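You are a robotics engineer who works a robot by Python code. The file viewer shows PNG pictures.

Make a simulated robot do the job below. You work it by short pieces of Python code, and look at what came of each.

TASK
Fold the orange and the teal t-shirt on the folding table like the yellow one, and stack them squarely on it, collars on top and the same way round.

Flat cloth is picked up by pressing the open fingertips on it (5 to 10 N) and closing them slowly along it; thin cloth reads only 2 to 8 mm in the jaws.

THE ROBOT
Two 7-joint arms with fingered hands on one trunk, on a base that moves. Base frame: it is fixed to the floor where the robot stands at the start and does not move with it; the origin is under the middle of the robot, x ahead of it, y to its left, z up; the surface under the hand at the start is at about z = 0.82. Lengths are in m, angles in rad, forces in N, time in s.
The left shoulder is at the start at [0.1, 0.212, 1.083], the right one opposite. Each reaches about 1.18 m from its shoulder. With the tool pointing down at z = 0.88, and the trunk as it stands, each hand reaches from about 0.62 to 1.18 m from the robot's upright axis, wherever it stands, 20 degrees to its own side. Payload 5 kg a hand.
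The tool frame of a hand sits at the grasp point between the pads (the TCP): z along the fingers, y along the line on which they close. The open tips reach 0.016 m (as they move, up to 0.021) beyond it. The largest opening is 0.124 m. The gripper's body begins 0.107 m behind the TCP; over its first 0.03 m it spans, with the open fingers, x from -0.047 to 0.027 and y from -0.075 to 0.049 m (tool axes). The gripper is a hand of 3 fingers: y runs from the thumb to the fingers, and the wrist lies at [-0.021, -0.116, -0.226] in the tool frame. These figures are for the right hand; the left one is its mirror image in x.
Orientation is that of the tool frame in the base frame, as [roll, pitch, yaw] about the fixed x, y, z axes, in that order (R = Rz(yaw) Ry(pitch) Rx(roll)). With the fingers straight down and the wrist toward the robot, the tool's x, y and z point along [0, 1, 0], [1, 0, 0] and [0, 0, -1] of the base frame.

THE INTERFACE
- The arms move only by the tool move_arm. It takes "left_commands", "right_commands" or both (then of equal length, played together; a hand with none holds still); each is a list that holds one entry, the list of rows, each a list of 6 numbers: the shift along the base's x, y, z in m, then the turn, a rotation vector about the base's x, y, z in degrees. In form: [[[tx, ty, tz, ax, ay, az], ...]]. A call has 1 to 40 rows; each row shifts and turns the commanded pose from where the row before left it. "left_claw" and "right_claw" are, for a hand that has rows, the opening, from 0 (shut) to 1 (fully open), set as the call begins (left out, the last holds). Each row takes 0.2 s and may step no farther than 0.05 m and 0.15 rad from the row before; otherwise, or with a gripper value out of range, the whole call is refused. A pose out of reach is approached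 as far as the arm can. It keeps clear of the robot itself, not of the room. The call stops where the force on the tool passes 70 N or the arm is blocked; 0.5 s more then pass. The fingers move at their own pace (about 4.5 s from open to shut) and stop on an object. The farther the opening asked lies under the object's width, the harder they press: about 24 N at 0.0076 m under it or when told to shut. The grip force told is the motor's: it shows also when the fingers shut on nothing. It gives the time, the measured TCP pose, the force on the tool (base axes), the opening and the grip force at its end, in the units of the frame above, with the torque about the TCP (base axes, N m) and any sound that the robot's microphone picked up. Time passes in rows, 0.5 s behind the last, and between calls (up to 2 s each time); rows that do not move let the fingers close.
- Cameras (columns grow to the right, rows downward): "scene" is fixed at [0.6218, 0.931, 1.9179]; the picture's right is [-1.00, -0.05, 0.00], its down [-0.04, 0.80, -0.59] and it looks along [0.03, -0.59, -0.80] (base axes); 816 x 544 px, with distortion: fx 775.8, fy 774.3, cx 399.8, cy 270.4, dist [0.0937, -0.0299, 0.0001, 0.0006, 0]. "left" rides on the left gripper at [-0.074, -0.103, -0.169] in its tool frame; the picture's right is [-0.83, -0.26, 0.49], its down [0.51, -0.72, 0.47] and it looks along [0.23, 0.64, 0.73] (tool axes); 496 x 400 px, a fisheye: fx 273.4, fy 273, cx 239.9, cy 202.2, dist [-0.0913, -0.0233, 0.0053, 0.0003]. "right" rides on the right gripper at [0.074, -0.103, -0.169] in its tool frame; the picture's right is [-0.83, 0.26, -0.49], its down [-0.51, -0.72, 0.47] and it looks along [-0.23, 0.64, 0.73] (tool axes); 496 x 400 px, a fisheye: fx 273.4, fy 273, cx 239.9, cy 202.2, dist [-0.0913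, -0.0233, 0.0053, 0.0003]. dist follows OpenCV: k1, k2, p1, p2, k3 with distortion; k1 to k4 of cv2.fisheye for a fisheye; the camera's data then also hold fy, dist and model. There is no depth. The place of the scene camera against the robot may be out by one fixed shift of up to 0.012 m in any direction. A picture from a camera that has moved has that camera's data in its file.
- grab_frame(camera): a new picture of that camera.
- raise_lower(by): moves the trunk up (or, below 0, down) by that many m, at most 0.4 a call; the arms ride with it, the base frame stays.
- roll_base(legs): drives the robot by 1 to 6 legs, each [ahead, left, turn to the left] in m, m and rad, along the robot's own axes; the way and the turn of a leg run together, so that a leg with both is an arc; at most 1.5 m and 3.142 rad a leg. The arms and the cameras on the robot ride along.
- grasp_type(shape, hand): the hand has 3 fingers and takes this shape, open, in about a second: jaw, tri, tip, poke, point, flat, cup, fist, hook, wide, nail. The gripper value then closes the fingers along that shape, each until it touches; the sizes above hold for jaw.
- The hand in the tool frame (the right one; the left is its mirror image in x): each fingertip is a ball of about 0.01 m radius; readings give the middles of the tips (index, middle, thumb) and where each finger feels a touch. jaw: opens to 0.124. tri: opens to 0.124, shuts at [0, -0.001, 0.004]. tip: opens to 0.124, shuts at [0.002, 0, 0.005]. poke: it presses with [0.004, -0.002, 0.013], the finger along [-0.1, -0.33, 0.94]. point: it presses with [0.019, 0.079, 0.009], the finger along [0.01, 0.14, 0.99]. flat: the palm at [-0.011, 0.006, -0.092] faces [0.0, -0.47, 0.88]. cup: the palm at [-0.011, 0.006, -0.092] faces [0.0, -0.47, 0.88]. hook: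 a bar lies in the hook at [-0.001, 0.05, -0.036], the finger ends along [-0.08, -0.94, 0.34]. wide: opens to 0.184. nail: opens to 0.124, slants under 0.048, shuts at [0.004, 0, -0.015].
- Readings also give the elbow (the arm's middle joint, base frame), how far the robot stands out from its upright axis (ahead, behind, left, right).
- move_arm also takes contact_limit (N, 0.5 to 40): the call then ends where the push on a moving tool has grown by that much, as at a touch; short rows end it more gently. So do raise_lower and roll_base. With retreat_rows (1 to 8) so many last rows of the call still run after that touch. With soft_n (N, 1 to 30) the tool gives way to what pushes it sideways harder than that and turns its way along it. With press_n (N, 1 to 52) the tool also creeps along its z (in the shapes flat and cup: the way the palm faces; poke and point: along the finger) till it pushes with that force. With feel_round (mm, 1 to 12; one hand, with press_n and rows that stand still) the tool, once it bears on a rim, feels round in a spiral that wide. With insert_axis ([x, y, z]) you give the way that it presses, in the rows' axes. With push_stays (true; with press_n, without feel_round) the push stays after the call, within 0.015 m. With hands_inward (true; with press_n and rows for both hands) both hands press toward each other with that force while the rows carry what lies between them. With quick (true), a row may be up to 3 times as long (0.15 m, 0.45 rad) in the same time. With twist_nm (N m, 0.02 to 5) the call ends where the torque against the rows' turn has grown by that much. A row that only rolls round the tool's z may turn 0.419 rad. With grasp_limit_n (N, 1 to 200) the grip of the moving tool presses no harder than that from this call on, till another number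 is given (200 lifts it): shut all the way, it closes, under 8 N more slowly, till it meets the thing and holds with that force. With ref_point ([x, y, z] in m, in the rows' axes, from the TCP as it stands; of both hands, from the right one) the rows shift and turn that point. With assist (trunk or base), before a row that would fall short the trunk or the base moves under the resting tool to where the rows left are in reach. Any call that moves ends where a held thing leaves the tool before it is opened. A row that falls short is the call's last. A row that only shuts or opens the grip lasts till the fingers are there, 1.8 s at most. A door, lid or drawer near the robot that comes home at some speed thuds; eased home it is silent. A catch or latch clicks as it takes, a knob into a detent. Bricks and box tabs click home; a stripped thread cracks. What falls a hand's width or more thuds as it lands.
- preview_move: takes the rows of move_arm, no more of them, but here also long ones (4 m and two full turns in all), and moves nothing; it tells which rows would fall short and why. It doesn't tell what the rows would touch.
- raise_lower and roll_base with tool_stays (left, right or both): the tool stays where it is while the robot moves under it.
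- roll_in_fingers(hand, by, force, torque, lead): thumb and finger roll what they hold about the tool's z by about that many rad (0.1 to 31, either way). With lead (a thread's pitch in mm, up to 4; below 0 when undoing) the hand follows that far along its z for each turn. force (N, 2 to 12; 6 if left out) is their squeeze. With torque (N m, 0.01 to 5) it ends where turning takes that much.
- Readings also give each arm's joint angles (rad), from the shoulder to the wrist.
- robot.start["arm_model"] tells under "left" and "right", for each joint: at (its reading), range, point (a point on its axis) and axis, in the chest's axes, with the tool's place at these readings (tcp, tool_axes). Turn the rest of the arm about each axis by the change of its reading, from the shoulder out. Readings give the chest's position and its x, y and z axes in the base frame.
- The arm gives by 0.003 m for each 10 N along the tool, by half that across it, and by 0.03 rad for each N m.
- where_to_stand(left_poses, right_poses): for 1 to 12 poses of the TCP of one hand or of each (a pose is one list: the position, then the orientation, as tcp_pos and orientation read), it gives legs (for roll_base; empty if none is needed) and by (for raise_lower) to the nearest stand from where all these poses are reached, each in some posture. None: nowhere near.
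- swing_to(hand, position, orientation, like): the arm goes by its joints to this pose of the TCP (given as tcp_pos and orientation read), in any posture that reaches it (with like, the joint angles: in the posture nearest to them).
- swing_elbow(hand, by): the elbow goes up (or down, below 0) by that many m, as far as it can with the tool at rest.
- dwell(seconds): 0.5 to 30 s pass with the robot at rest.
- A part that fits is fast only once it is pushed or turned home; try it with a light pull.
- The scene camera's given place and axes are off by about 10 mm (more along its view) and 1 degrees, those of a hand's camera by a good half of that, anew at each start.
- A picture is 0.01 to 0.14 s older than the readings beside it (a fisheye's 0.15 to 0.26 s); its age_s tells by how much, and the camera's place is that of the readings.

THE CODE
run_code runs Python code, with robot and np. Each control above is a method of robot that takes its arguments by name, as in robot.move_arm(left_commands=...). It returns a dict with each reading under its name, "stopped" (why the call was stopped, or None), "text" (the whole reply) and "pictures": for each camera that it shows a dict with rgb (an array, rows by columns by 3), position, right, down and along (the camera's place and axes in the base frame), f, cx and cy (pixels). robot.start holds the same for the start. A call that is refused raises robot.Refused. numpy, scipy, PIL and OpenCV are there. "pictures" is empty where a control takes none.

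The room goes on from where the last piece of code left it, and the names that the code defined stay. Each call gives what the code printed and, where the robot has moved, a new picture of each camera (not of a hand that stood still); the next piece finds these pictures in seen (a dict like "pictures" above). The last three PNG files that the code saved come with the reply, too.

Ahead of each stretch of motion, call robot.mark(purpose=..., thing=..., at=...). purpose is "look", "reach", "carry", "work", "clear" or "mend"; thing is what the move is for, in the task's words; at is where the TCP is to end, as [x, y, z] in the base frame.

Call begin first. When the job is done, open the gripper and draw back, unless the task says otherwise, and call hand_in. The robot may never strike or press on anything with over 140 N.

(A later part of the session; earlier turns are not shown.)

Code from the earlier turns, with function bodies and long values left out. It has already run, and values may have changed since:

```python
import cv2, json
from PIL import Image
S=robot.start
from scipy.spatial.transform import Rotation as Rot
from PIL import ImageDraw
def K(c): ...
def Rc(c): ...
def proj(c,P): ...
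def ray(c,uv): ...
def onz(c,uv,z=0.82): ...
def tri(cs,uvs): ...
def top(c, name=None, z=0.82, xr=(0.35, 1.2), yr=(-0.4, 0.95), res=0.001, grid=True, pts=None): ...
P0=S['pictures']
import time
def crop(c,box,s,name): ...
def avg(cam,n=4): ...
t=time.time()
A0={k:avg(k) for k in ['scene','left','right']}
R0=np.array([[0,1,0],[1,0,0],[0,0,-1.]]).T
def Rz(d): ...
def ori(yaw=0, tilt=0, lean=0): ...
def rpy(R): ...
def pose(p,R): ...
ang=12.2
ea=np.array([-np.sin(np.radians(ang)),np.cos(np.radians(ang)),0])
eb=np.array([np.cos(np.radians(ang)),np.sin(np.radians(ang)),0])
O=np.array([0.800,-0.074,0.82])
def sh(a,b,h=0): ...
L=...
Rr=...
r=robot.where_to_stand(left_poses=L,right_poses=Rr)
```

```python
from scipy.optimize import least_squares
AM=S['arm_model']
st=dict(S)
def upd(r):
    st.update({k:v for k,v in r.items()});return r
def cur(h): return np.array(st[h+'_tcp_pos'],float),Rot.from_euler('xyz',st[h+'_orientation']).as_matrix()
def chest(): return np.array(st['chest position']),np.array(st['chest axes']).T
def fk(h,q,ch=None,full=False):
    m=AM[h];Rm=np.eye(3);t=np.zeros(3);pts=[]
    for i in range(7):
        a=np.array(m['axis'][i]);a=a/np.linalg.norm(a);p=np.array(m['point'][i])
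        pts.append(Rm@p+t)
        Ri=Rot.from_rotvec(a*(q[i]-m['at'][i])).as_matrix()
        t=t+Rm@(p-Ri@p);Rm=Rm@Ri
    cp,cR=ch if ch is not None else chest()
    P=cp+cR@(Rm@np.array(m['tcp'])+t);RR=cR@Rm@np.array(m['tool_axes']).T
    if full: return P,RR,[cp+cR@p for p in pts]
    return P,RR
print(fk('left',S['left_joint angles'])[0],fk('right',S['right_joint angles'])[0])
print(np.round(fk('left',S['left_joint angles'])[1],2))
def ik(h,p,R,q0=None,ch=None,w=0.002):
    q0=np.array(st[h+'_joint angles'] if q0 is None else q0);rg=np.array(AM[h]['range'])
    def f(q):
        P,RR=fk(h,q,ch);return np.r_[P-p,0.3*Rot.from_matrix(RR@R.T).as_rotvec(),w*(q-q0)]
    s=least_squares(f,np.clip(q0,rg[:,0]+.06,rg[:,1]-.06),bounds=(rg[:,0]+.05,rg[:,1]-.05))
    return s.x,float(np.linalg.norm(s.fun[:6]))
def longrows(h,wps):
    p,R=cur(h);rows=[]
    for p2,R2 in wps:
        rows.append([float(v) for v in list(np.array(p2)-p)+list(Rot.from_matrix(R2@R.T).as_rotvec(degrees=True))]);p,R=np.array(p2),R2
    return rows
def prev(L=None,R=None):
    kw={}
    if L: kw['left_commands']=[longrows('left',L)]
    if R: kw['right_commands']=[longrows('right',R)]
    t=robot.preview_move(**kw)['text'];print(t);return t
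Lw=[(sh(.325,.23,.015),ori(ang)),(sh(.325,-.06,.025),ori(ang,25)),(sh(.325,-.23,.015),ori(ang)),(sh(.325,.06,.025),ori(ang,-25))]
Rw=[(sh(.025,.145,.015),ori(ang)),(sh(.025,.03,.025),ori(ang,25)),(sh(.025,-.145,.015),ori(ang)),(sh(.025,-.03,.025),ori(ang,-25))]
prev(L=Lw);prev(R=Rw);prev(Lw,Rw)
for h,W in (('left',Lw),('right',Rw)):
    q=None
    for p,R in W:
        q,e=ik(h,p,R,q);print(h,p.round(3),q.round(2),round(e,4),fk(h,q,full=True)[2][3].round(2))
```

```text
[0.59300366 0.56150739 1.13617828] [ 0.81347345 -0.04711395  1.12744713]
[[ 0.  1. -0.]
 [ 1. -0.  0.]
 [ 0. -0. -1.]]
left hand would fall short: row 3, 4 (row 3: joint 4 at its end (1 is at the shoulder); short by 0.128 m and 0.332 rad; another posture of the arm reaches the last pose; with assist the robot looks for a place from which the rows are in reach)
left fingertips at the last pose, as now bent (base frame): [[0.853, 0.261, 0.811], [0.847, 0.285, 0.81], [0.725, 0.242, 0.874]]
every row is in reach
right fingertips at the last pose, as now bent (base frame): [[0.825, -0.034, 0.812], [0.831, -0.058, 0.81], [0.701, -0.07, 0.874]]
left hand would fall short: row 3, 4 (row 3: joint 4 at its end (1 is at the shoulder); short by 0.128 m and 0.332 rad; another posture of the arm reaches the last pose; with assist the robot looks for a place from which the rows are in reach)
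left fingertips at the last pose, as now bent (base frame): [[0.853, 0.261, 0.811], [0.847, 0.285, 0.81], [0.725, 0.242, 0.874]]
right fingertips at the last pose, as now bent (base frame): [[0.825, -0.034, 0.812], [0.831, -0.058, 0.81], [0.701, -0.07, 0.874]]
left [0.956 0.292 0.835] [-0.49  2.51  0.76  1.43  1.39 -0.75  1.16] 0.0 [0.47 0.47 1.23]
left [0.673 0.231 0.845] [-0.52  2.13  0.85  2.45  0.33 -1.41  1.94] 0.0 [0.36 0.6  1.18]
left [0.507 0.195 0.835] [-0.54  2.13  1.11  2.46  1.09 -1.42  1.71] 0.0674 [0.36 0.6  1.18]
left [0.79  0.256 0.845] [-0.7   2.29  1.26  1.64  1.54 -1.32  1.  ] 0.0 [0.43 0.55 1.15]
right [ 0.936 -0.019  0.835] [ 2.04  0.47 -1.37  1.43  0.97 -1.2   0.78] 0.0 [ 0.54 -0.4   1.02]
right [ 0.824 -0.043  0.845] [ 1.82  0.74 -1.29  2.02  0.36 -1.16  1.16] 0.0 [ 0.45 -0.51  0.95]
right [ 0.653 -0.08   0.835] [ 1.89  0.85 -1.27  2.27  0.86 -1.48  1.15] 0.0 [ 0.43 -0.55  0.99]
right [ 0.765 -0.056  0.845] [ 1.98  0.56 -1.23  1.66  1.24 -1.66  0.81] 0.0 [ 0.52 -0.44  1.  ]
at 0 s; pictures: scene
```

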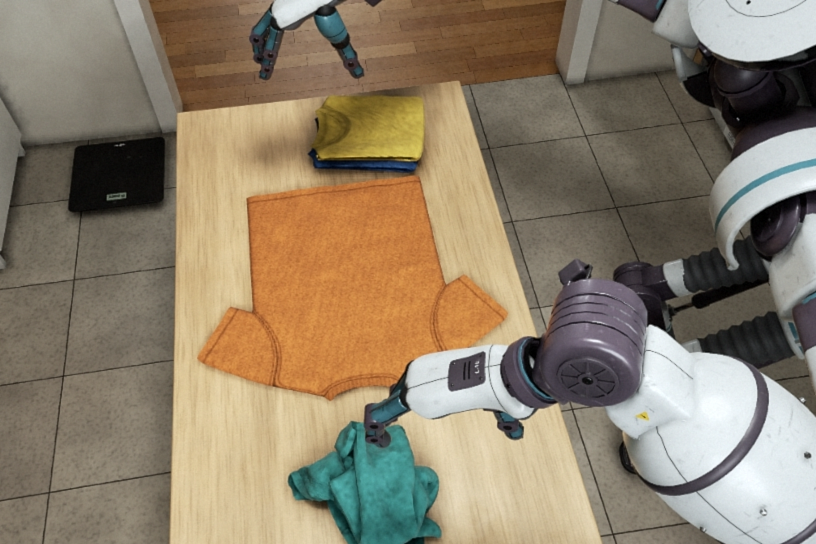

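```python
def chk(h,W,ch,q=None,lab=''):
    rg=np.array(AM[h]['range'])
    for p,R in W:
        q,e=ik(h,p,R,q,ch);m=np.minimum(q-rg[:,0],rg[:,1]-q)
        print(lab,h,np.round(p,2),q.round(2),'err %.3f'%e,'margin j%d %.2f'%(m.argmin()+1,m.min()),'elbow',fk(h,q,ch,True)[2][3].round(2))
    return q
cp,cR=chest()
for d in ([-0.11,0,0],[-0.07,0,0.15]):
    ch=(cp+np.array(d),cR);print(d)
    q=chk('left',Lw,ch);q=chk('left',[(sh(.41,.065,.02),ori(ang-90)),(sh(.02,.065,.04),ori(ang-90)),(sh(.2,.06,.03),ori(-105)),(np.array([.65,-.15,.89]),ori(-25))],ch,q)
    q=chk('right',Rw,ch);q=chk('right',[(sh(.41,-.065,.02),ori(ang+90)),(sh(.02,-.065,.04),ori(ang+90)),(sh(.2,-.06,.03),ori(0)),(sh(.2,-.06,.03),ori(-50)),(np.array([.65,-.27,.89]),ori(30))],ch,q)
```

```text
[-0.11, 0, 0]
 left [0.96 0.29 0.84] [ 1.8   0.36 -0.59  0.94  0.46 -1.33  0.42] err 0.000 margin j6 0.67 elbow [0.42 0.36 0.93]
 left [0.67 0.23 0.84] [ 1.16  0.62 -0.46  2.18  0.08 -1.53  0.81] err 0.000 margin j4 0.33 elbow [0.22 0.48 0.76]
 left [0.51 0.2  0.84] [ 1.31  0.78 -0.6   2.4   0.61 -1.96  1.12] err 0.000 margin j6 0.05 elbow [0.23 0.54 0.83]
 left [0.79 0.26 0.84] [ 1.75  0.47 -0.64  1.25  0.77 -1.86  0.58] err 0.000 margin j6 0.14 elbow [0.39 0.41 0.92]
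 left [0.78 0.34 0.84] [ 1.66  0.55 -0.36  1.1   1.3  -1.79 -1.11] err 0.000 margin j6 0.22 elbow [0.36 0.45 0.9 ]
 left [ 0.86 -0.04  0.86] [ 1.88  0.04 -0.55  0.79  1.09 -1.54 -0.9 ] err 0.000 margin j2 0.44 elbow [0.45 0.21 0.96]
 left [0.82 0.13 0.85] [ 1.87  0.23 -0.51  0.78  1.27 -1.88 -1.42] err 0.000 margin j6 0.13 elbow [0.44 0.3  0.96]
 left [ 0.65 -0.15  0.89] [ 1.43 -0.17 -0.49  1.78  0.18 -1.89  0.23] err 0.000 margin j6 0.11 elbow [0.35 0.11 0.78]
 right [ 0.94 -0.02  0.84] [ 2.07  0.27 -1.34  0.95  1.05 -1.08  0.51] err 0.000 margin j2 0.67 elbow [ 0.46 -0.31  1.03]
 right [ 0.82 -0.04  0.84] [ 1.8   0.61 -1.19  1.71  0.42 -1.02  0.98] err 0.000 margin j4 0.80 elbow [ 0.37 -0.46  0.93]
 right [ 0.65 -0.08  0.84] [ 1.86  0.74 -1.19  1.99  0.87 -1.41  0.95] err 0.000 margin j4 0.52 elbow [ 0.35 -0.51  0.97]
 right [ 0.77 -0.06  0.84] [ 1.99  0.4  -1.17  1.27  1.17 -1.64  0.57] err 0.000 margin j6 0.37 elbow [ 0.44 -0.37  1.  ]
 right [0.65 0.31 0.84] [ 1.88 -0.08 -1.05  1.11  1.45 -1.4  -0.74] err 0.000 margin j2 0.32 elbow [ 0.44 -0.14  0.95]
 right [ 0.73 -0.07  0.86] [ 1.83  0.43 -0.87  1.25  1.64 -1.65 -1.05] err 0.000 margin j6 0.36 elbow [ 0.41 -0.39  0.94]
 right [0.7  0.11 0.85] [ 1.61  0.11 -0.82  1.69  0.32 -1.83  0.86] err 0.000 margin j6 0.17 elbow [ 0.4  -0.24  0.84]
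 right [0.7  0.11 0.85] [ 1.36 -0.35 -0.44  1.52 -0.68 -1.96  1.01] err 0.050 margin j2 0.05 elbow [ 0.31 -0.03  0.77]
 right [ 0.65 -0.27  0.89] [ 1.32  0.35  0.02  1.92  0.71 -1.96 -0.19] err 0.000 margin j6 0.05 elbow [ 0.3  -0.38  0.76]
[-0.07, 0, 0.15]
 left [0.96 0.29 0.84] [ 1.57  0.39 -0.56  1.06  0.39 -1.21  0.48] err 0.000 margin j2 0.79 elbow [0.41 0.37 0.99]
 left [0.67 0.23 0.84] [ 0.83  0.56 -0.41  2.15 -0.15 -1.28  0.84] err 0.000 margin j4 0.36 elbow [0.14 0.46 0.84]
 left [0.51 0.2  0.84] [ 0.77  0.56 -0.38  2.41  0.16 -1.78  0.81] err 0.000 margin j4 0.11 elbow [0.12 0.46 0.83]
 left [0.79 0.26 0.84] [ 1.42  0.35 -0.34  1.36  0.44 -1.83  0.44] err 0.000 margin j6 0.18 elbow [0.37 0.36 0.94]
 left [0.78 0.34 0.84] [ 1.38  0.45 -0.12  1.2   1.09 -1.77 -1.23] err 0.000 margin j6 0.24 elbow [0.35 0.42 0.94]
 left [ 0.86 -0.04  0.86] [ 1.59 -0.01 -0.35  0.96  0.85 -1.53 -0.98] err 0.000 margin j2 0.39 elbow [0.44 0.2  0.99]
 left [0.82 0.13 0.85] [ 1.59  0.19 -0.32  0.94  1.06 -1.85 -1.49] err 0.000 margin j6 0.15 elbow [0.44 0.29 0.99]
 left [ 0.65 -0.15  0.89] [ 1.06 -0.28 -0.42  1.85 -0.09 -1.7  -0.  ] err 0.000 margin j2 0.12 elbow [0.25 0.06 0.83]
 right [ 0.94 -0.02  0.84] [ 1.92  0.32 -1.42  1.06  0.93 -0.94  0.65] err 0.000 margin j2 0.73 elbow [ 0.48 -0.33  1.11]
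 right [ 0.82 -0.04  0.84] [ 1.59  0.62 -1.23  1.72  0.16 -0.92  1.11] err 0.000 margin j4 0.79 elbow [ 0.37 -0.46  1.01]
 right [ 0.65 -0.08  0.84] [ 1.63  0.77 -1.27  2.02  0.62 -1.28  1.02] err 0.000 margin j4 0.49 elbow [ 0.34 -0.52  1.04]
 right [ 0.77 -0.06  0.84] [ 1.79  0.44 -1.19  1.38  1.04 -1.51  0.63] err 0.000 margin j6 0.50 elbow [ 0.44 -0.39  1.07]
 right [0.65 0.31 0.84] [ 1.69 -0.04 -1.14  1.19  1.36 -1.26 -0.76] err 0.000 margin j2 0.37 elbow [ 0.45 -0.16  1.01]
 right [ 0.73 -0.07  0.86] [ 1.65  0.5  -0.94  1.35  1.6  -1.47 -1.11] err 0.000 margin j6 0.53 elbow [ 0.41 -0.41  1.02]
 right [0.7  0.11 0.85] [ 1.32  0.1  -0.81  1.74  0.1  -1.69  0.83] err 0.000 margin j6 0.32 elbow [ 0.35 -0.24  0.88]
 right [0.7  0.11 0.85] [ 1.17 -0.34 -0.5   1.51 -0.71 -1.96  1.13] err 0.000 margin j6 0.05 elbow [ 0.28 -0.03  0.87]
 right [ 0.65 -0.27  0.89] [ 1.01  0.26  0.12  2.    0.6  -1.8  -0.36] err 0.000 margin j6 0.21 elbow [ 0.23 -0.34  0.82]
at 0 s; pictures: none, as the robot has not moved
```

```python
robot.mark(purpose="reach",thing="orange t-shirt",at=[float(v) for v in sh(.335,.225,.05)])
r=upd(robot.raise_lower(by=0.2,tool_stays='both'));print(r['text'])
prev(L=Lw);prev(R=Rw)
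```

```text
clock: 3.8
left_tcp_pos: [0.5929, 0.5616, 1.1351]
left_orientation: [-3.136, -0.004, 1.565]
left_wrist_force: [-0.1, 0.0, 0.0]
left_ft_torque: [0.0, -0.02, -0.01]
left_grip_width: 0.1235
left_grip_force: 0.0
left_shape: jaw
left_fingertips: [[-0.0085, 0.0704, 0.004], [0.0158, 0.0713, 0.0056], [0.0001, -0.072, 0.0023]]
left_joint angles: [0.534, 1.182, 0.37, 1.984, 1.192, -1.552, 0.243]
left_elbow: [0.116, 0.6591, 1.118]
right_tcp_pos: [0.813, -0.0465, 1.1262]
right_orientation: [-3.133, 0.002, 1.571]
right_wrist_force: [0.1, -0.1, 0.1]
right_ft_torque: [0.01, 0.02, 0.01]
right_grip_width: 0.1238
right_grip_force: 0.1
right_shape: jaw
right_fingertips: [[0.0093, 0.0709, 0.004], [-0.0165, 0.0722, 0.0055], [0.0002, -0.0719, 0.0017]]
right_joint angles: [1.963, 0.583, -1.401, 1.71, 1.009, -1.449, 1.115]
right_elbow: [0.4801, -0.4459, 1.282]
trunk travel left (down, up): [-0.472, 0.091]
robot x, y, heading: [0.0023, 0.0016, -0.002]
stands out: [0.91, 0.26, 0.74, 0.53]
chest position: [0.0425, 0.0002, 1.2893]
chest axes: [[0.9186, -0.0001, -0.3951], [0.0001, 1.0, 0.0], [0.3951, 0.0, 0.9186]]
every row is in reach
left fingertips at the last pose, as now bent (base frame): [[0.853, 0.261, 0.812], [0.847, 0.285, 0.811], [0.725, 0.242, 0.874]]
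every row is in reach
right fingertips at the last pose, as now bent (base frame): [[0.825, -0.034, 0.813], [0.831, -0.058, 0.811], [0.701, -0.07, 0.875]]
at 4 s; pictures: scene
```

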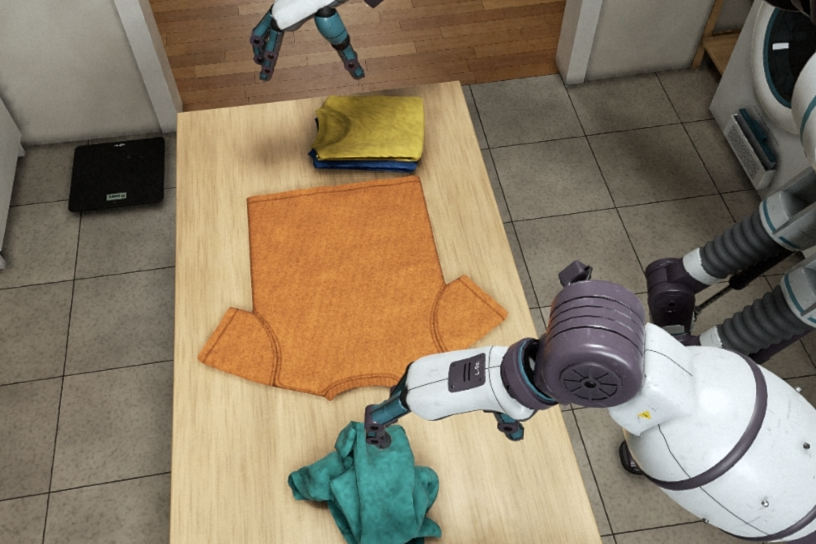

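```python
from scipy.spatial.transform import Slerp
from scipy.interpolate import PchipInterpolator
def dense(h,wps,smooth=True,n=200):
    p,R=cur(h);Ps=np.array([p]+[np.array(w[0],float) for w in wps]);Rs=[R]
    for w in wps: Rs.append(Rs[-1] if w[1] is None else w[1])
    return Ps,Rot.from_matrix(np.array(Rs))
def plan(L=None,R=None,v=0.04,w=0.11,ease=True,nmin=1,smooth=True):
    H={h:dense(h,W) for h,W in (('left',L),('right',R)) if W}
    k=len(next(iter(H.values()))[0])
    seg=np.zeros(k-1)
    for Ps,Rs in H.values():
        assert len(Ps)==k
        seg=np.maximum(seg,np.maximum(np.linalg.norm(np.diff(Ps,axis=0),axis=1)/v,(Rs[1:]*Rs[:-1].inv()).magnitude()/w))
    seg=np.maximum(seg,1e-3);T=np.r_[0,np.cumsum(seg)]
    n=max(nmin,int(np.ceil(T[-1]))+(2 if ease and T[-1]>2 else 0))
    while True:
        wts=np.ones(n)
        if ease and n>4: wts[0]=wts[-1]=0.35;wts[1]=wts[-2]=0.75
        ts=np.r_[0,np.cumsum(wts)];ts=np.minimum(ts/ts[-1]*T[-1],T[-1])
        out={};ok=True
        for h,(Ps,Rs) in H.items():
            P=PchipInterpolator(T,Ps)(ts) if smooth else np.array([np.interp(ts,T,Ps[:,i]) for i in range(3)]).T
            Q=Slerp(T,Rs)(ts)
            rows=np.c_[np.diff(P,axis=0),(Q[1:]*Q[:-1].inv()).as_rotvec(degrees=True)]
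            if np.linalg.norm(rows[:,:3],axis=1).max()>0.0495 or np.linalg.norm(rows[:,3:],axis=1).max()>8.5: ok=False
            out[h+'_commands']=[rows.tolist()]
        if ok: return out
        n+=1
def brief(r):
    print('t',r.get('clock'),'stopped',r['stopped'])
    for h in ('left','right'):
        if h+'_tcp_pos' in r: print(' ',h,r[h+'_tcp_pos'],'F',r.get(h+'_wrist_force'),'w',r.get(h+'_grip_width'),'gf',r.get(h+'_grip_force'),'q',r.get(h+'_joint angles'),'el',r.get(h+'_elbow'))
    for l in r['text'].split('\n'):
        if not any(l.startswith(s) for s in ('clock','left_tcp','right_tcp','left_ori','right_ori','left_wrist','right_wrist','left_ft','right_ft','left_grip','right_grip','left_shape','right_shape','left_joint','right_joint','left_elbow','right_elbow','trunk','robot x','stands','chest','left_fingertips','right_fingertips')): print('   |',l)
HIST=[]
def raw(**kw):
    r=upd(robot.move_arm(**kw));brief(r);HIST.append(r);return r
def go(L=None,R=None,lc=None,rc=None,v=0.04,w=0.11,ease=True,nmin=1,smooth=True,check=True,hold=0,**kw):
    c=plan(L,R,v,w,ease,nmin,smooth)
    for k in c: c[k][0]+= [[0.]*6]*hold
    n=len(next(iter(c.values()))[0]);assert n<=40,n
    if check:
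        t=robot.preview_move(**c)['text']
        if 'fall short' in t: print(t);raise RuntimeError('reach')
    if lc is not None: c['left_claw']=lc
    if rc is not None: c['right_claw']=rc
    print('rows',n)
    return raw(**c,**kw)
def mark(p,t,at): robot.mark(purpose=p,thing=t,at=[float(x) for x in at])
gL=sh(.332,.222,.0);gR=sh(.028,.135,0)
Z=np.array([0,0,1.])
mark('reach','orange t-shirt',gL+.02*Z)
r=go(L=[(gL+.05*Z,ori(ang))],R=[(gR+.05*Z,ori(ang))],lc=0.34,rc=0.34)
print(r['left_fingertips'],r['right_fingertips'])
```

```text
rows 15
t 7.8 stopped None
  left [0.9465, 0.2972, 0.8707] F [0.0, -0.1, -0.1] w 0.0419 gf 0.0 q [1.246, 0.457, -0.557, 1.23, 0.403, -1.255, 0.536] el [0.4068, 0.4061, 1.0121]
  right [0.9275, -0.018, 0.8713] F [0.0, 0.0, 0.0] w 0.0424 gf 0.0 q [1.698, 0.396, -1.501, 1.225, 0.899, -0.948, 0.789] el [0.499, -0.3629, 1.159]
   | left joints allow a turn about the tool's z of: [1.396, -1.571]
   | right joints allow a turn about the tool's z of: [1.745, -1.396]
[[-0.0081, 0.0309, 0.0051], [0.0152, 0.0301, 0.0046], [0.0, -0.0317, 0.0033]] [[0.0073, 0.0307, 0.0052], [-0.0161, 0.0301, 0.0039], [0.0003, -0.0324, 0.0037]]
at 8 s; pictures: scene, right, left
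```

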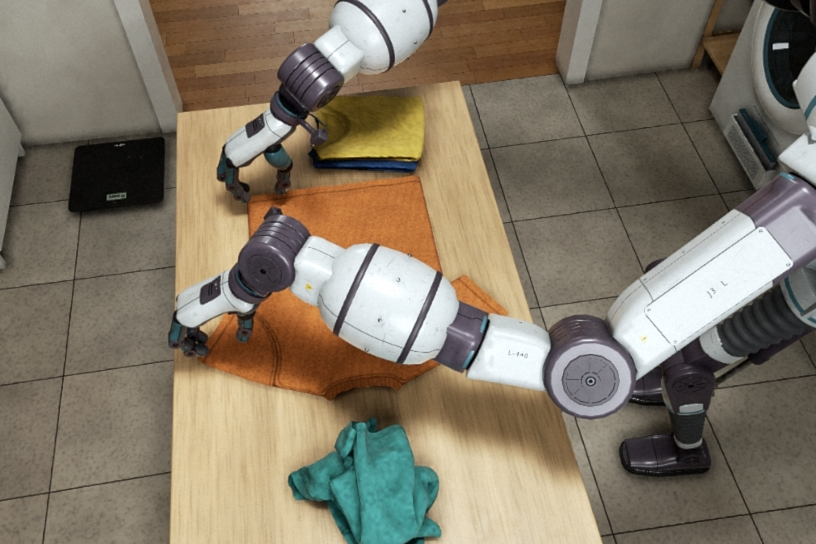

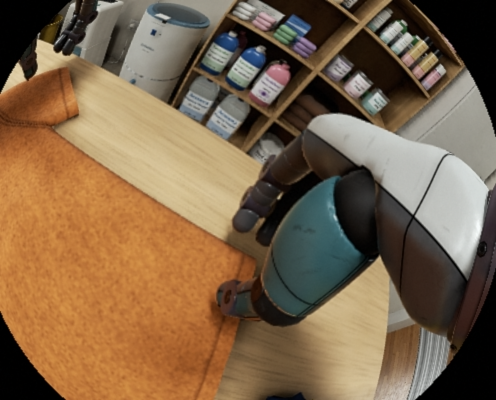

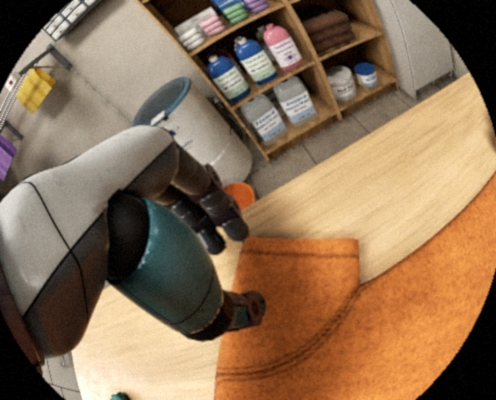

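```python
def tips(h):
    p,R=cur(h);return p+np.array(st[h+'_fingertips'])[:3]@R.T
def show(c,center,half,s,name=None,pts=(),pts2=()):
    u=proj(c,center)[0];x0=int(max(0,u[0]-half));y0=int(max(0,u[1]-half));x1=min(c['rgb'].shape[1],x0+2*half);y1=min(c['rgb'].shape[0],y0+2*half)
    I=Image.fromarray(c['rgb'][y0:y1,x0:x1]).resize(((x1-x0)*s,(y1-y0)*s),Image.BICUBIC);D=ImageDraw.Draw(I,'RGBA')
    for x in range((x0//20+1)*20,x1,20): D.line([((x-x0+.5)*s,0),((x-x0+.5)*s,8)],fill='red');D.text(((x-x0+.5)*s+2,8),str(x),fill='red')
    for y in range((y0//20+1)*20,y1,20): D.line([(0,(y-y0+.5)*s),(8,(y-y0+.5)*s)],fill='red');D.text((10,(y-y0+.5)*s-4),str(y),fill='red')
    for p in pts:
        q=(proj(c,p)[0]-[x0,y0]+.5)*s;rr=0.01*c['f']/np.linalg.norm(p-c['position'])*s
        D.ellipse([q[0]-rr,q[1]-rr,q[0]+rr,q[1]+rr],outline=(0,255,0,255))
    for p in pts2:
        q=(proj(c,p)[0]-[x0,y0]+.5)*s
        D.line([q[0]-5,q[1],q[0]+5,q[1]],fill='blue',width=2);D.line([q[0],q[1]-5,q[0],q[1]+5],fill='blue',width=2)
    if name: I.save(name)
    return I
def cat(Is,name):
    W=sum(i.width for i in Is);H=max(i.height for i in Is);o=Image.new('RGB',(W,H));x=0
    for i in Is: o.paste(i,(x,0));x+=i.width
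    o.save(name)
A1={k:avg(k,3) for k in ['scene','left','right']}
def dn(P): P=np.array(P);P[:,2]=0.822;return P
cat([show(A1['scene'],cur(h)[0],55,7,pts=tips(h),pts2=dn(tips(h))) for h in('left','right')],'a.png')
cat([show(A1[h],cur(h)[0],95,4,pts=tips(h),pts2=dn(tips(h))) for h in('left','right')],'b.png')
crop(A1['scene'],(275,405,455,544),7,'c.png')
```

```text
at 8 s; pictures: a.png, b.png, c.png
```

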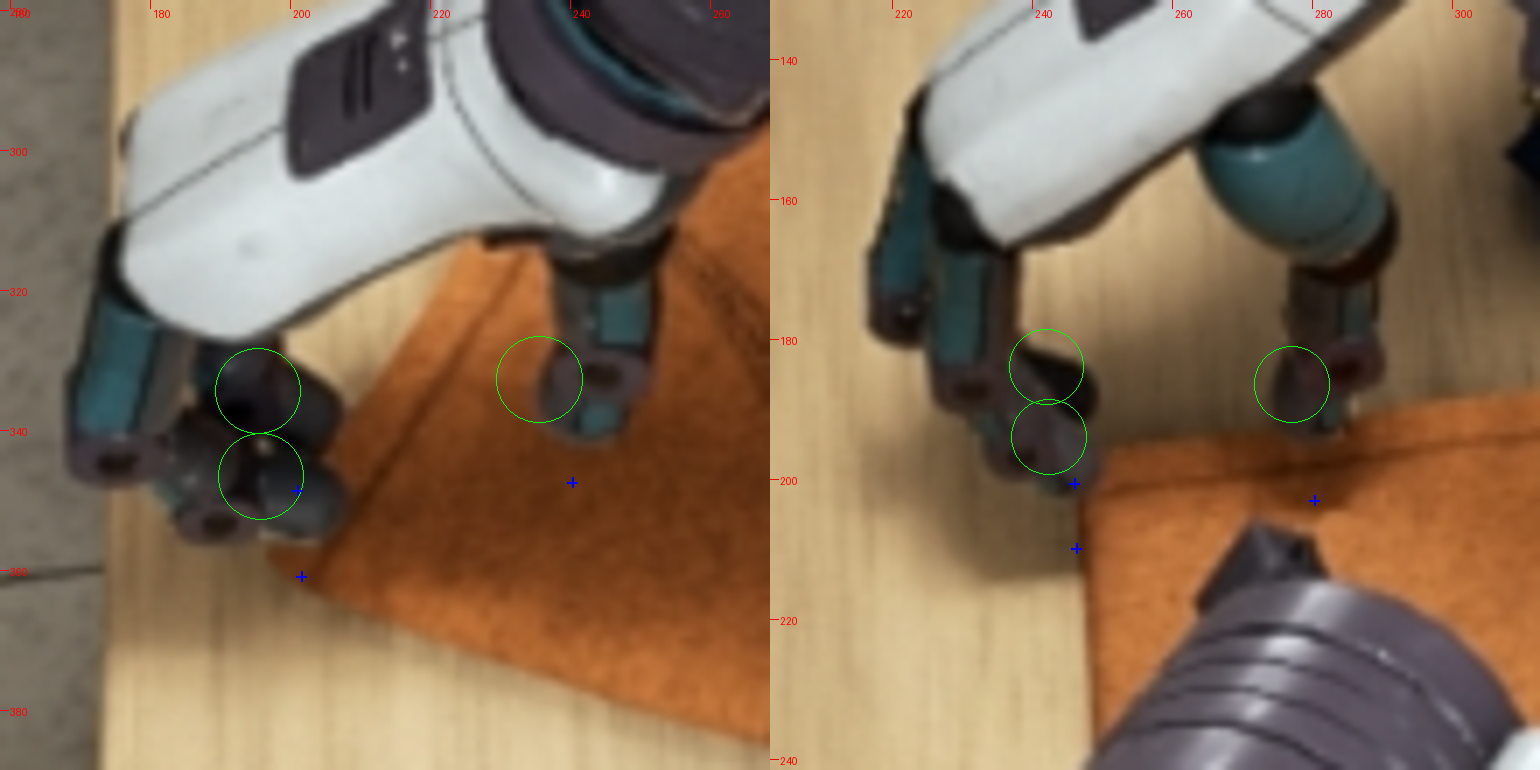

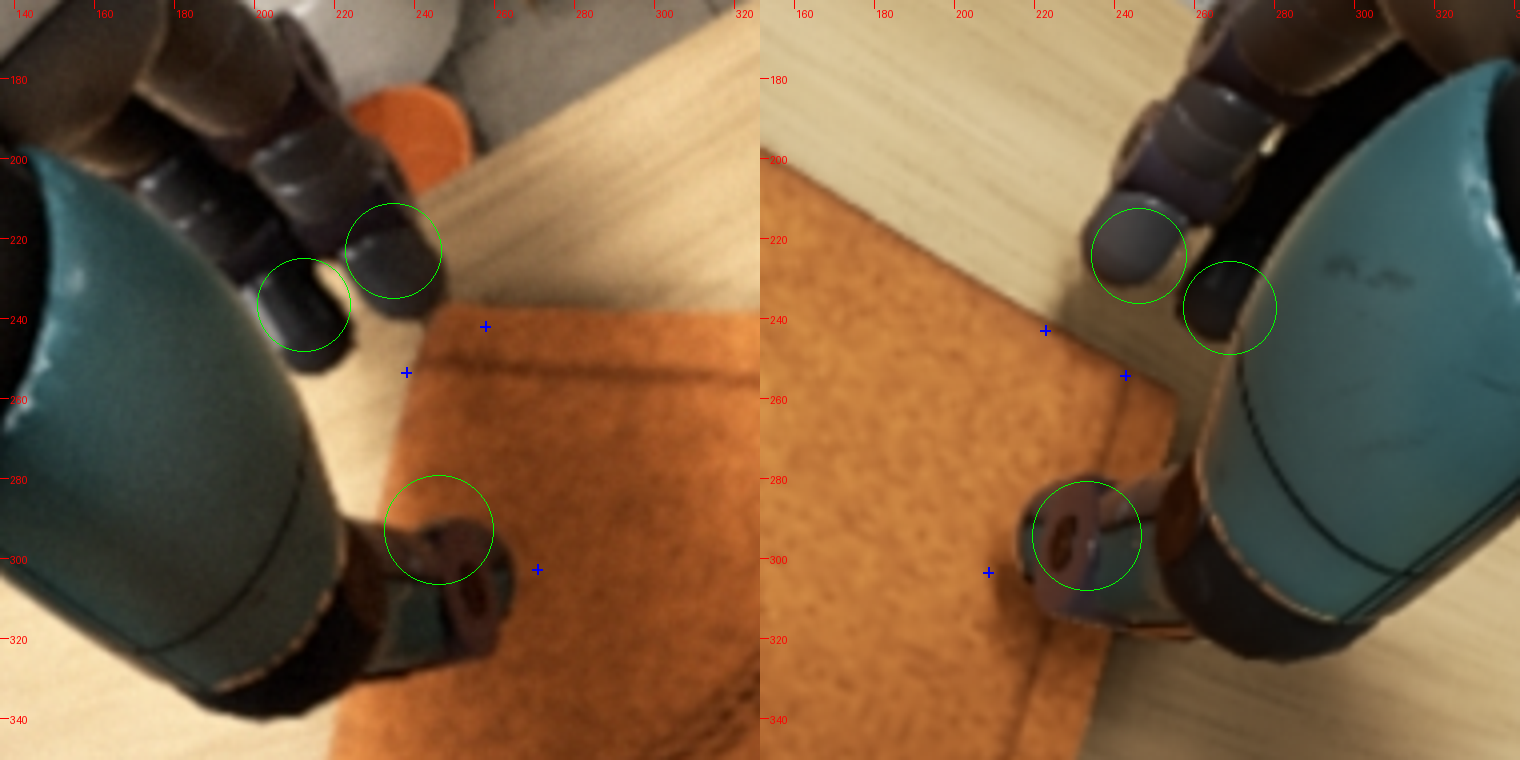

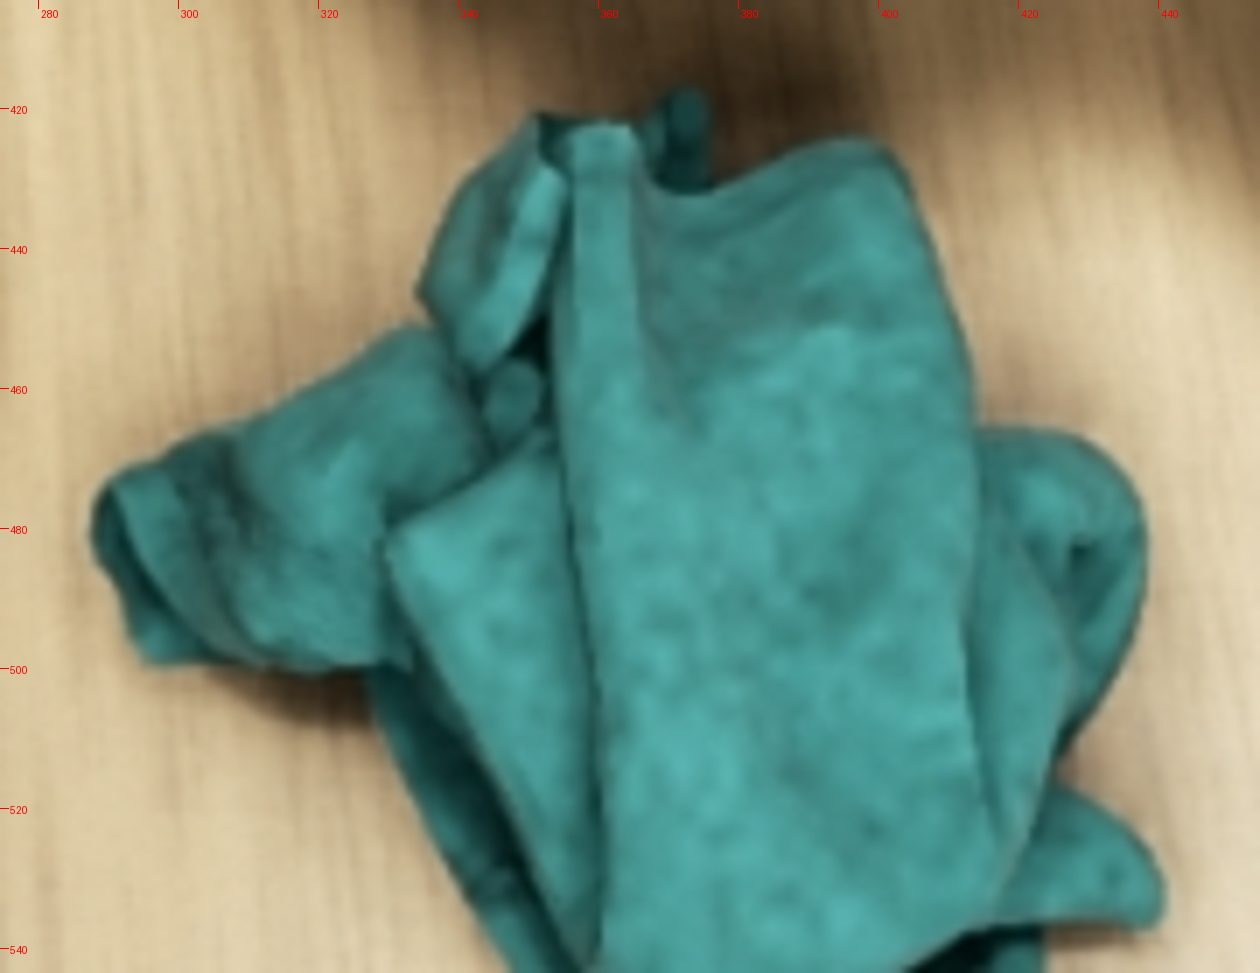

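```python
def t2w(c,q): return proj(c,[1.2-q[1]/1000,0.95-q[0]/1000,0.82])[0]
obs=[]
for cam,c,d in (('scene',A0['scene'],dict(fh=(987,239),nh=(1062,560),fa=(732,293),na=(806,616),fsl=(740,253),fsu=(637,218),nsl=(828,649),nsu=(750,722),fsh=(594,348),fn=(573,440),tc=(1212,60))),
 ('left',A0['left'],dict(fh=(1004,232),fa=(738,286),na=(806,618),fsl=(747,238),fsu=(645,206),nsl=(828,650),nsu=(748,726),fsh=(599,338),fn=(576,436),tc=(1236,50))),
 ('right',A0['right'],dict(fh=(988,236),nh=(1058,566),fa=(730,288),na=(800,621),fsl=(736,247),fsu=(633,211),fsh=(588,344)))):
    for k,q in d.items(): obs.append((cam,c,k,t2w(c,q)))
for cam,d in (('left',dict(fsu=(245,236.5),fsl=(357.5,239),fa=(359,286),fsh=(216,373))),('right',dict(fh=(255.5,258.5),fa=(52,126),fsl=(79,114),fsu=(68,68)))):
    for k,q in d.items(): obs.append((cam,A1[cam],k,np.array(q)))
tl,tr=tips('left'),tips('right')
fo=[('scene',A1['scene'],tl[0],(201,337)),('scene',A1['scene'],tl[1],(202,349)),('scene',A1['scene'],tl[2],(242,335)),('scene',A1['scene'],tr[0],(244,197)),('scene',A1['scene'],tr[1],(244.5,187)),('scene',A1['scene'],tr[2],(279,188)),
('left',A1['left'],tl[0],(237,228)),('left',A1['left'],tl[1],(214,243)),('left',A1['left'],tl[2],(252,303)),('right',A1['right'],tr[0],(243,220)),('right',A1['right'],tr[1],(266,234)),('right',A1['right'],tr[2],(229,292))]
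names=sorted({o[2] for o in obs});cams=['scene','left','right']
def corr(c,x):
    c=dict(c);M=Rc(c);c['position']=c['position']+x[:3]@M;M2=Rot.from_rotvec(x[3:]).as_matrix()@M
    c['right'],c['down'],c['along']=M2;return c
def resid(x,zfix=None):
    C={k:x[6*i:6*i+6] for i,k in enumerate(cams)};z=x[18];Lm=dict(zip(names,x[19:].reshape(-1,2)));o=[]
    for cam,c,k,uv in obs: o+=list((proj(corr(c,C[cam]),[*Lm[k],z+(0 if k=='tc' else .002)])[0]-uv)/1.3)
    for cam,c,p,uv in fo: o+=list((proj(corr(c,C[cam]),p)[0]-uv)/2.0)
    o+=list(C['scene']/[.01,.01,.015,.012,.012,.012])+list(C['left']/[.004,.004,.006,.008,.008,.008])+list(C['right']/[.004,.004,.006,.008,.008,.008])+[(z-.82)/.005 if zfix is None else (z-zfix)/.001]
    return np.array(o)
x0=np.r_[np.zeros(18),.82,np.concatenate([onz(*[(o[1],o[3]) for o in obs if o[2]==k][0])[0,:2] for k in names])]
sol=least_squares(resid,x0);print(np.sqrt(np.mean(sol.fun**2)),sol.x[:18].reshape(3,6).round(4),sol.x[18])
CAL={k:sol.x[6*i:6*i+6] for i,k in enumerate(cams)};LM=dict(zip(names,sol.x[19:].reshape(-1,2)))
for k,v in LM.items(): print(k,v.round(4),'a,b',round((v-O[:2])@ea[:2],4),round((v-O[:2])@eb[:2],4))
```

```text
0.4930625790026572 [[-0.0031 -0.0041 -0.0155  0.0028  0.0003 -0.0159]
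 [-0.0031 -0.0048  0.0083  0.0041 -0.0045 -0.0027]
 [ 0.0005  0.0039 -0.0002 -0.0069 -0.0093 -0.0042]] 0.8203233848374867
fa [0.9155 0.216 ] a,b 0.259 0.1742
fh [ 0.9662 -0.0439] a,b -0.0057 0.1688
fn [0.7676 0.3781] a,b 0.4487 0.0638
fsh [0.8608 0.3552] a,b 0.4067 0.1501
fsl [0.9551 0.2076] a,b 0.2425 0.2111
fsu [0.9938 0.3099] a,b 0.3343 0.2706
na [0.586  0.1464] a,b 0.2606 -0.1626
nh [ 0.6389 -0.1103] a,b -0.0015 -0.1651
nsl [0.554  0.1261] a,b 0.2476 -0.1982
nsu [0.4807 0.2061] a,b 0.3412 -0.2529
tc [ 1.1457 -0.2757] a,b -0.2702 0.2953
at 8 s; pictures: none, as the robot has not moved
```

```python
ang=11.6
ea=np.array([-np.sin(np.radians(ang)),np.cos(np.radians(ang)),0]);eb=np.array([np.cos(np.radians(ang)),np.sin(np.radians(ang)),0])
O=np.array([0.8026,-0.0771,0.82])
def ab(p): return np.round([(p-O)@ea,(p-O)@eb,p[2]-.82],4)
def cc(cam,c): return corr(c,CAL[cam])
def pic(cam,n=2): return cc(cam,avg(cam,n))
gL=sh(.330,.220);gR=sh(.028,.138)
mark('reach','orange t-shirt',gL+.016*Z)
r=go(L=[(gL+.023*Z,ori(ang))],R=[(gR+.023*Z,ori(ang))],nmin=2)
z6=[[0.]*6]
r=raw(left_commands=[z6*5],right_commands=[z6*5],press_n=6)
print(ab(cur('left')[0]),ab(cur('right')[0]),r['left_fingertips'],r['right_fingertips'])
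```

```text
rows 2
t 8.8 stopped None
  left [0.952, 0.2899, 0.843] F [0.0, -0.1, -0.1] w 0.0419 gf 0.1 q [1.243, 0.429, -0.567, 1.173, 0.387, -1.213, 0.534] el [0.4103, 0.3939, 1.0059]
  right [0.9315, -0.022, 0.8434] F [-0.2, -0.1, -0.1] w 0.0424 gf 0.1 q [1.679, 0.384, -1.52, 1.183, 0.885, -0.906, 0.796] el [0.4979, -0.3578, 1.148]
   | left joints allow a turn about the tool's z of: [1.396, -1.571]
   | right joints allow a turn about the tool's z of: [1.571, -1.222]
t 10.3 stopped None
  left [0.9517, 0.2899, 0.8366] F [0.6, 0.7, 5.3] w 0.0421 gf 0.0 q [1.236, 0.428, -0.565, 1.166, 0.38, -1.197, 0.536] el [0.408, 0.3921, 1.0029]
  right [0.9318, -0.0219, 0.8339] F [-0.3, -0.4, 6.1] w 0.0429 gf 0.0 q [1.667, 0.375, -1.518, 1.164, 0.883, -0.895, 0.789] el [0.4982, -0.354, 1.142]
   | left_mean force: [0.09, 0.0, 2.37]
   | right_mean force: [0.11, -0.16, 1.71]
   | left joints allow a turn about the tool's z of: [1.396, -1.571]
   | right joints allow a turn about the tool's z of: [1.571, -1.222]
[0.3295 0.2199 0.0166] [0.0281 0.1377 0.0139] [[-0.0081, 0.0309, 0.0051], [0.0152, 0.0301, 0.0046], [0.0, -0.0317, 0.0033]] [[0.0073, 0.0307, 0.0052], [-0.0161, 0.0301, 0.0039], [-0.0001, -0.0323, 0.0033]]
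at 10 s; pictures: scene, right, left
```

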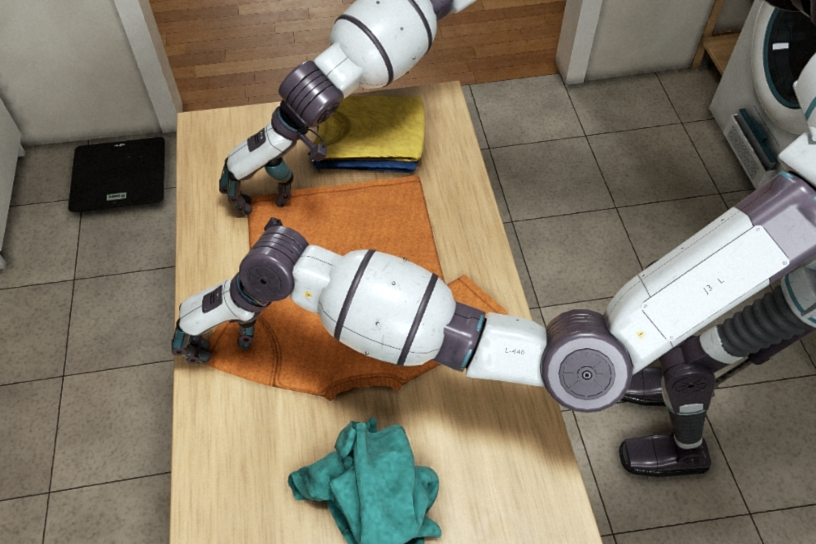

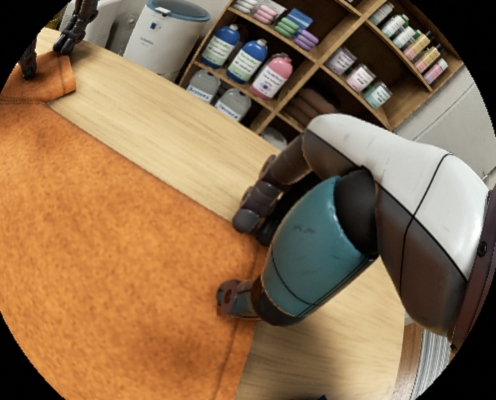

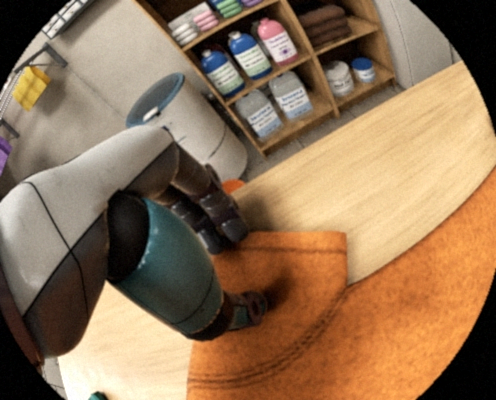

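```python
print([l for l in r['text'].split('\n') if 'fingertips' in l or 'touch' in l])
def zoom(name='z.png',half=100,s=4,hs=('left','right'),P=None):
    P=P or {k:pic(k,2) for k in ['scene',*hs]}
    a=[show(P[h],cur(h)[0],half,s) for h in hs];b=[show(P['scene'],cur(h)[0],half//2,2*s) for h in hs]
    W=max(sum(i.width for i in a),sum(i.width for i in b));o=Image.new('RGB',(W,2*2*half*s))
    for j,row in enumerate((a,b)):
        x=0
        for i in row: o.paste(i,(x,j*2*half*s));x+=2*half*s
    o.save(name);return P
mark('work','orange t-shirt',cur('left')[0]-0.018*eb)
row=list(-0.018/7*eb)+[0,0,0]
rl=[list(-0.018/7*eb)+list(-0.75*ea)]*2+[row]*5+z6*2
r=raw(left_commands=[rl],right_commands=[[row]*7+z6*2],left_claw=0,right_claw=0,press_n=6)
print([l for l in r['text'].split('\n') if 'fingertips' in l or 'touch' in l])
P=zoom(half=80)
```

```text
['left_fingertips: [[-0.0081, 0.0309, 0.0051], [0.0152, 0.0301, 0.0046], [0.0, -0.0317, 0.0033]]', 'right_fingertips: [[0.0073, 0.0307, 0.0052], [-0.0161, 0.0301, 0.0039], [-0.0001, -0.0323, 0.0033]]']
t 12.6 stopped None
  left [0.9341, 0.2859, 0.8366] F [0.7, -0.5, 6.8] w 0.0 gf 24.3 q [1.189, 0.452, -0.562, 1.257, 0.36, -1.213, 0.571] el [0.392, 0.403, 0.9911]
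  right [0.9134, -0.0255, 0.8347] F [-0.7, 0.4, 5.9] w 0.0 gf 24.1 q [1.658, 0.412, -1.517, 1.243, 0.848, -0.92, 0.833] el [0.4909, -0.3712, 1.14]
   | left_mean force: [0.95, -0.82, 7.03]
   | left_touch: [-, -, [-0.004, -0.0186, 0.0175]]
   | right_mean force: [0.55, 0.56, 6.31]
   | left joints allow a turn about the tool's z of: [1.571, -1.745]
   | right joints allow a turn about the tool's z of: [1.745, -1.396]
['left_fingertips: [[-0.008, 0.0053, 0.0055], [0.0164, 0.0011, 0.0038], [-0.0002, -0.0141, 0.0056]]', 'left_touch: [-, -, [-0.004, -0.0186, 0.0175]]', 'right_fingertips: [[0.013, 0.0036, 0.0059], [-0.015, 0.002, 0.0038], [0.0004, -0.0133, 0.004]]']
at 13 s; pictures: scene, right, left, z.png
```

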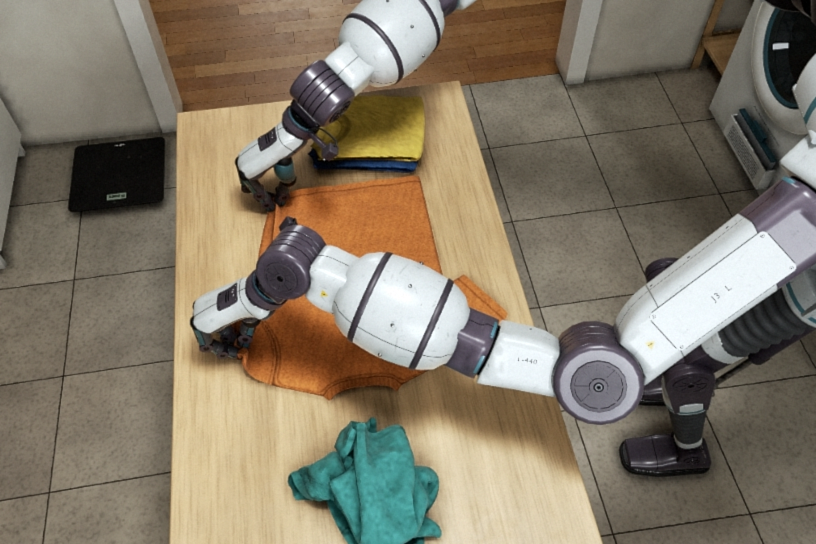

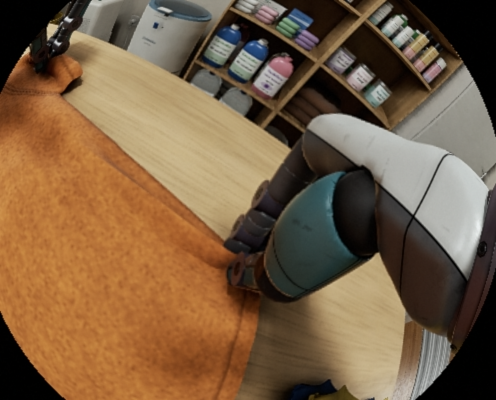

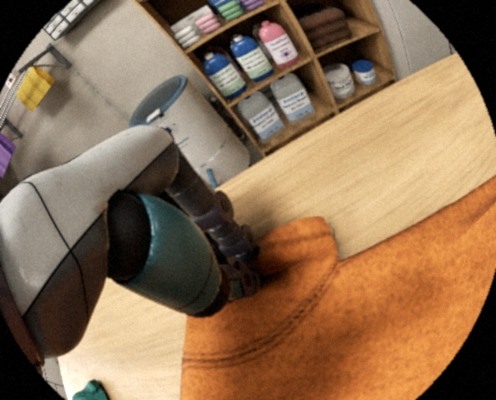

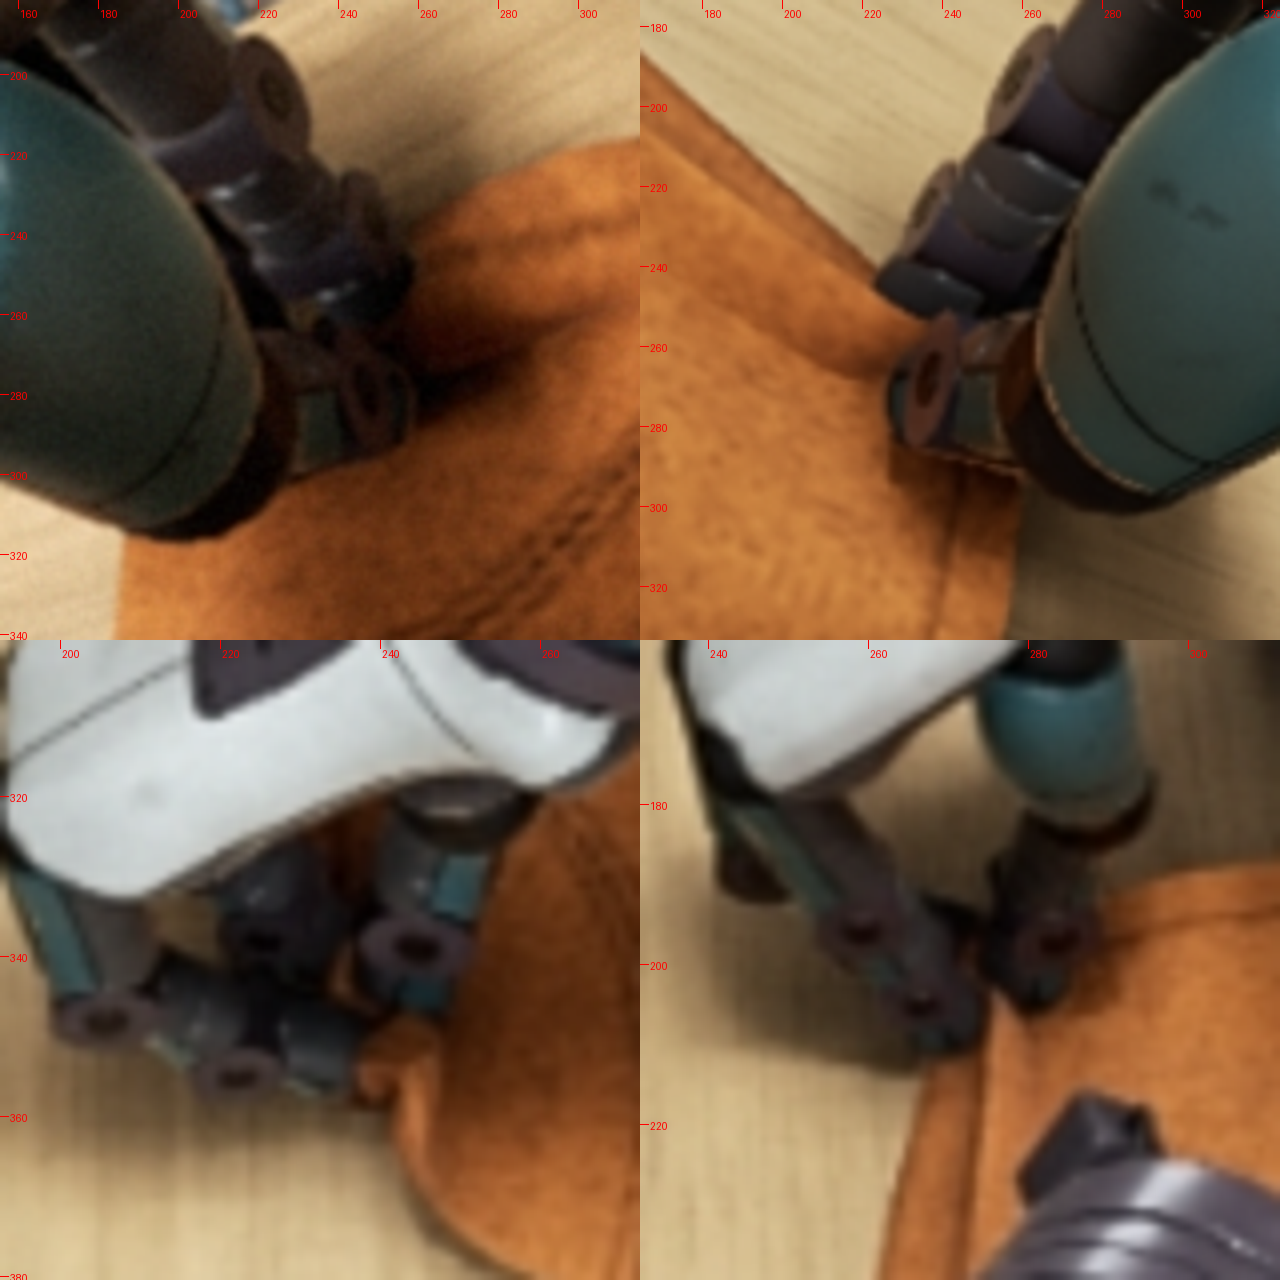

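```python
mark('work','orange t-shirt',sh(.33,.095,.12))
r=go(L=[(sh(.330,.19,.06),ori(ang,3)),(sh(.330,.15,.105),ori(ang,8)),(sh(.330,.095,.12),ori(ang,14))],
     R=[(sh(.027,.118,.03),ori(ang,3)),(sh(.026,.105,.047),ori(ang,8)),(sh(.025,.088,.055),ori(ang,14))],v=0.02)
P=zoom(half=110,s=3)
```

```text
rows 11
t 16.5 stopped None
  left [0.8297, 0.2661, 0.9363] F [0.1, -0.2, -0.5] w 0.0 gf 24.1 q [0.997, 0.604, -0.503, 1.819, 0.236, -1.353, 0.747] el [0.312, 0.4691, 0.964]
  right [0.8845, -0.0335, 0.8699] F [0.2, -0.4, -0.4] w 0.0 gf 23.7 q [1.595, 0.557, -1.484, 1.539, 0.471, -0.899, 1.115] el [0.457, -0.4341, 1.1271]
   | left joints allow a turn about the tool's z of: [3.84, -2.443]
   | right joints allow a turn about the tool's z of: [2.618, -0.698]
at 17 s; pictures: scene, right, left, z.png
```

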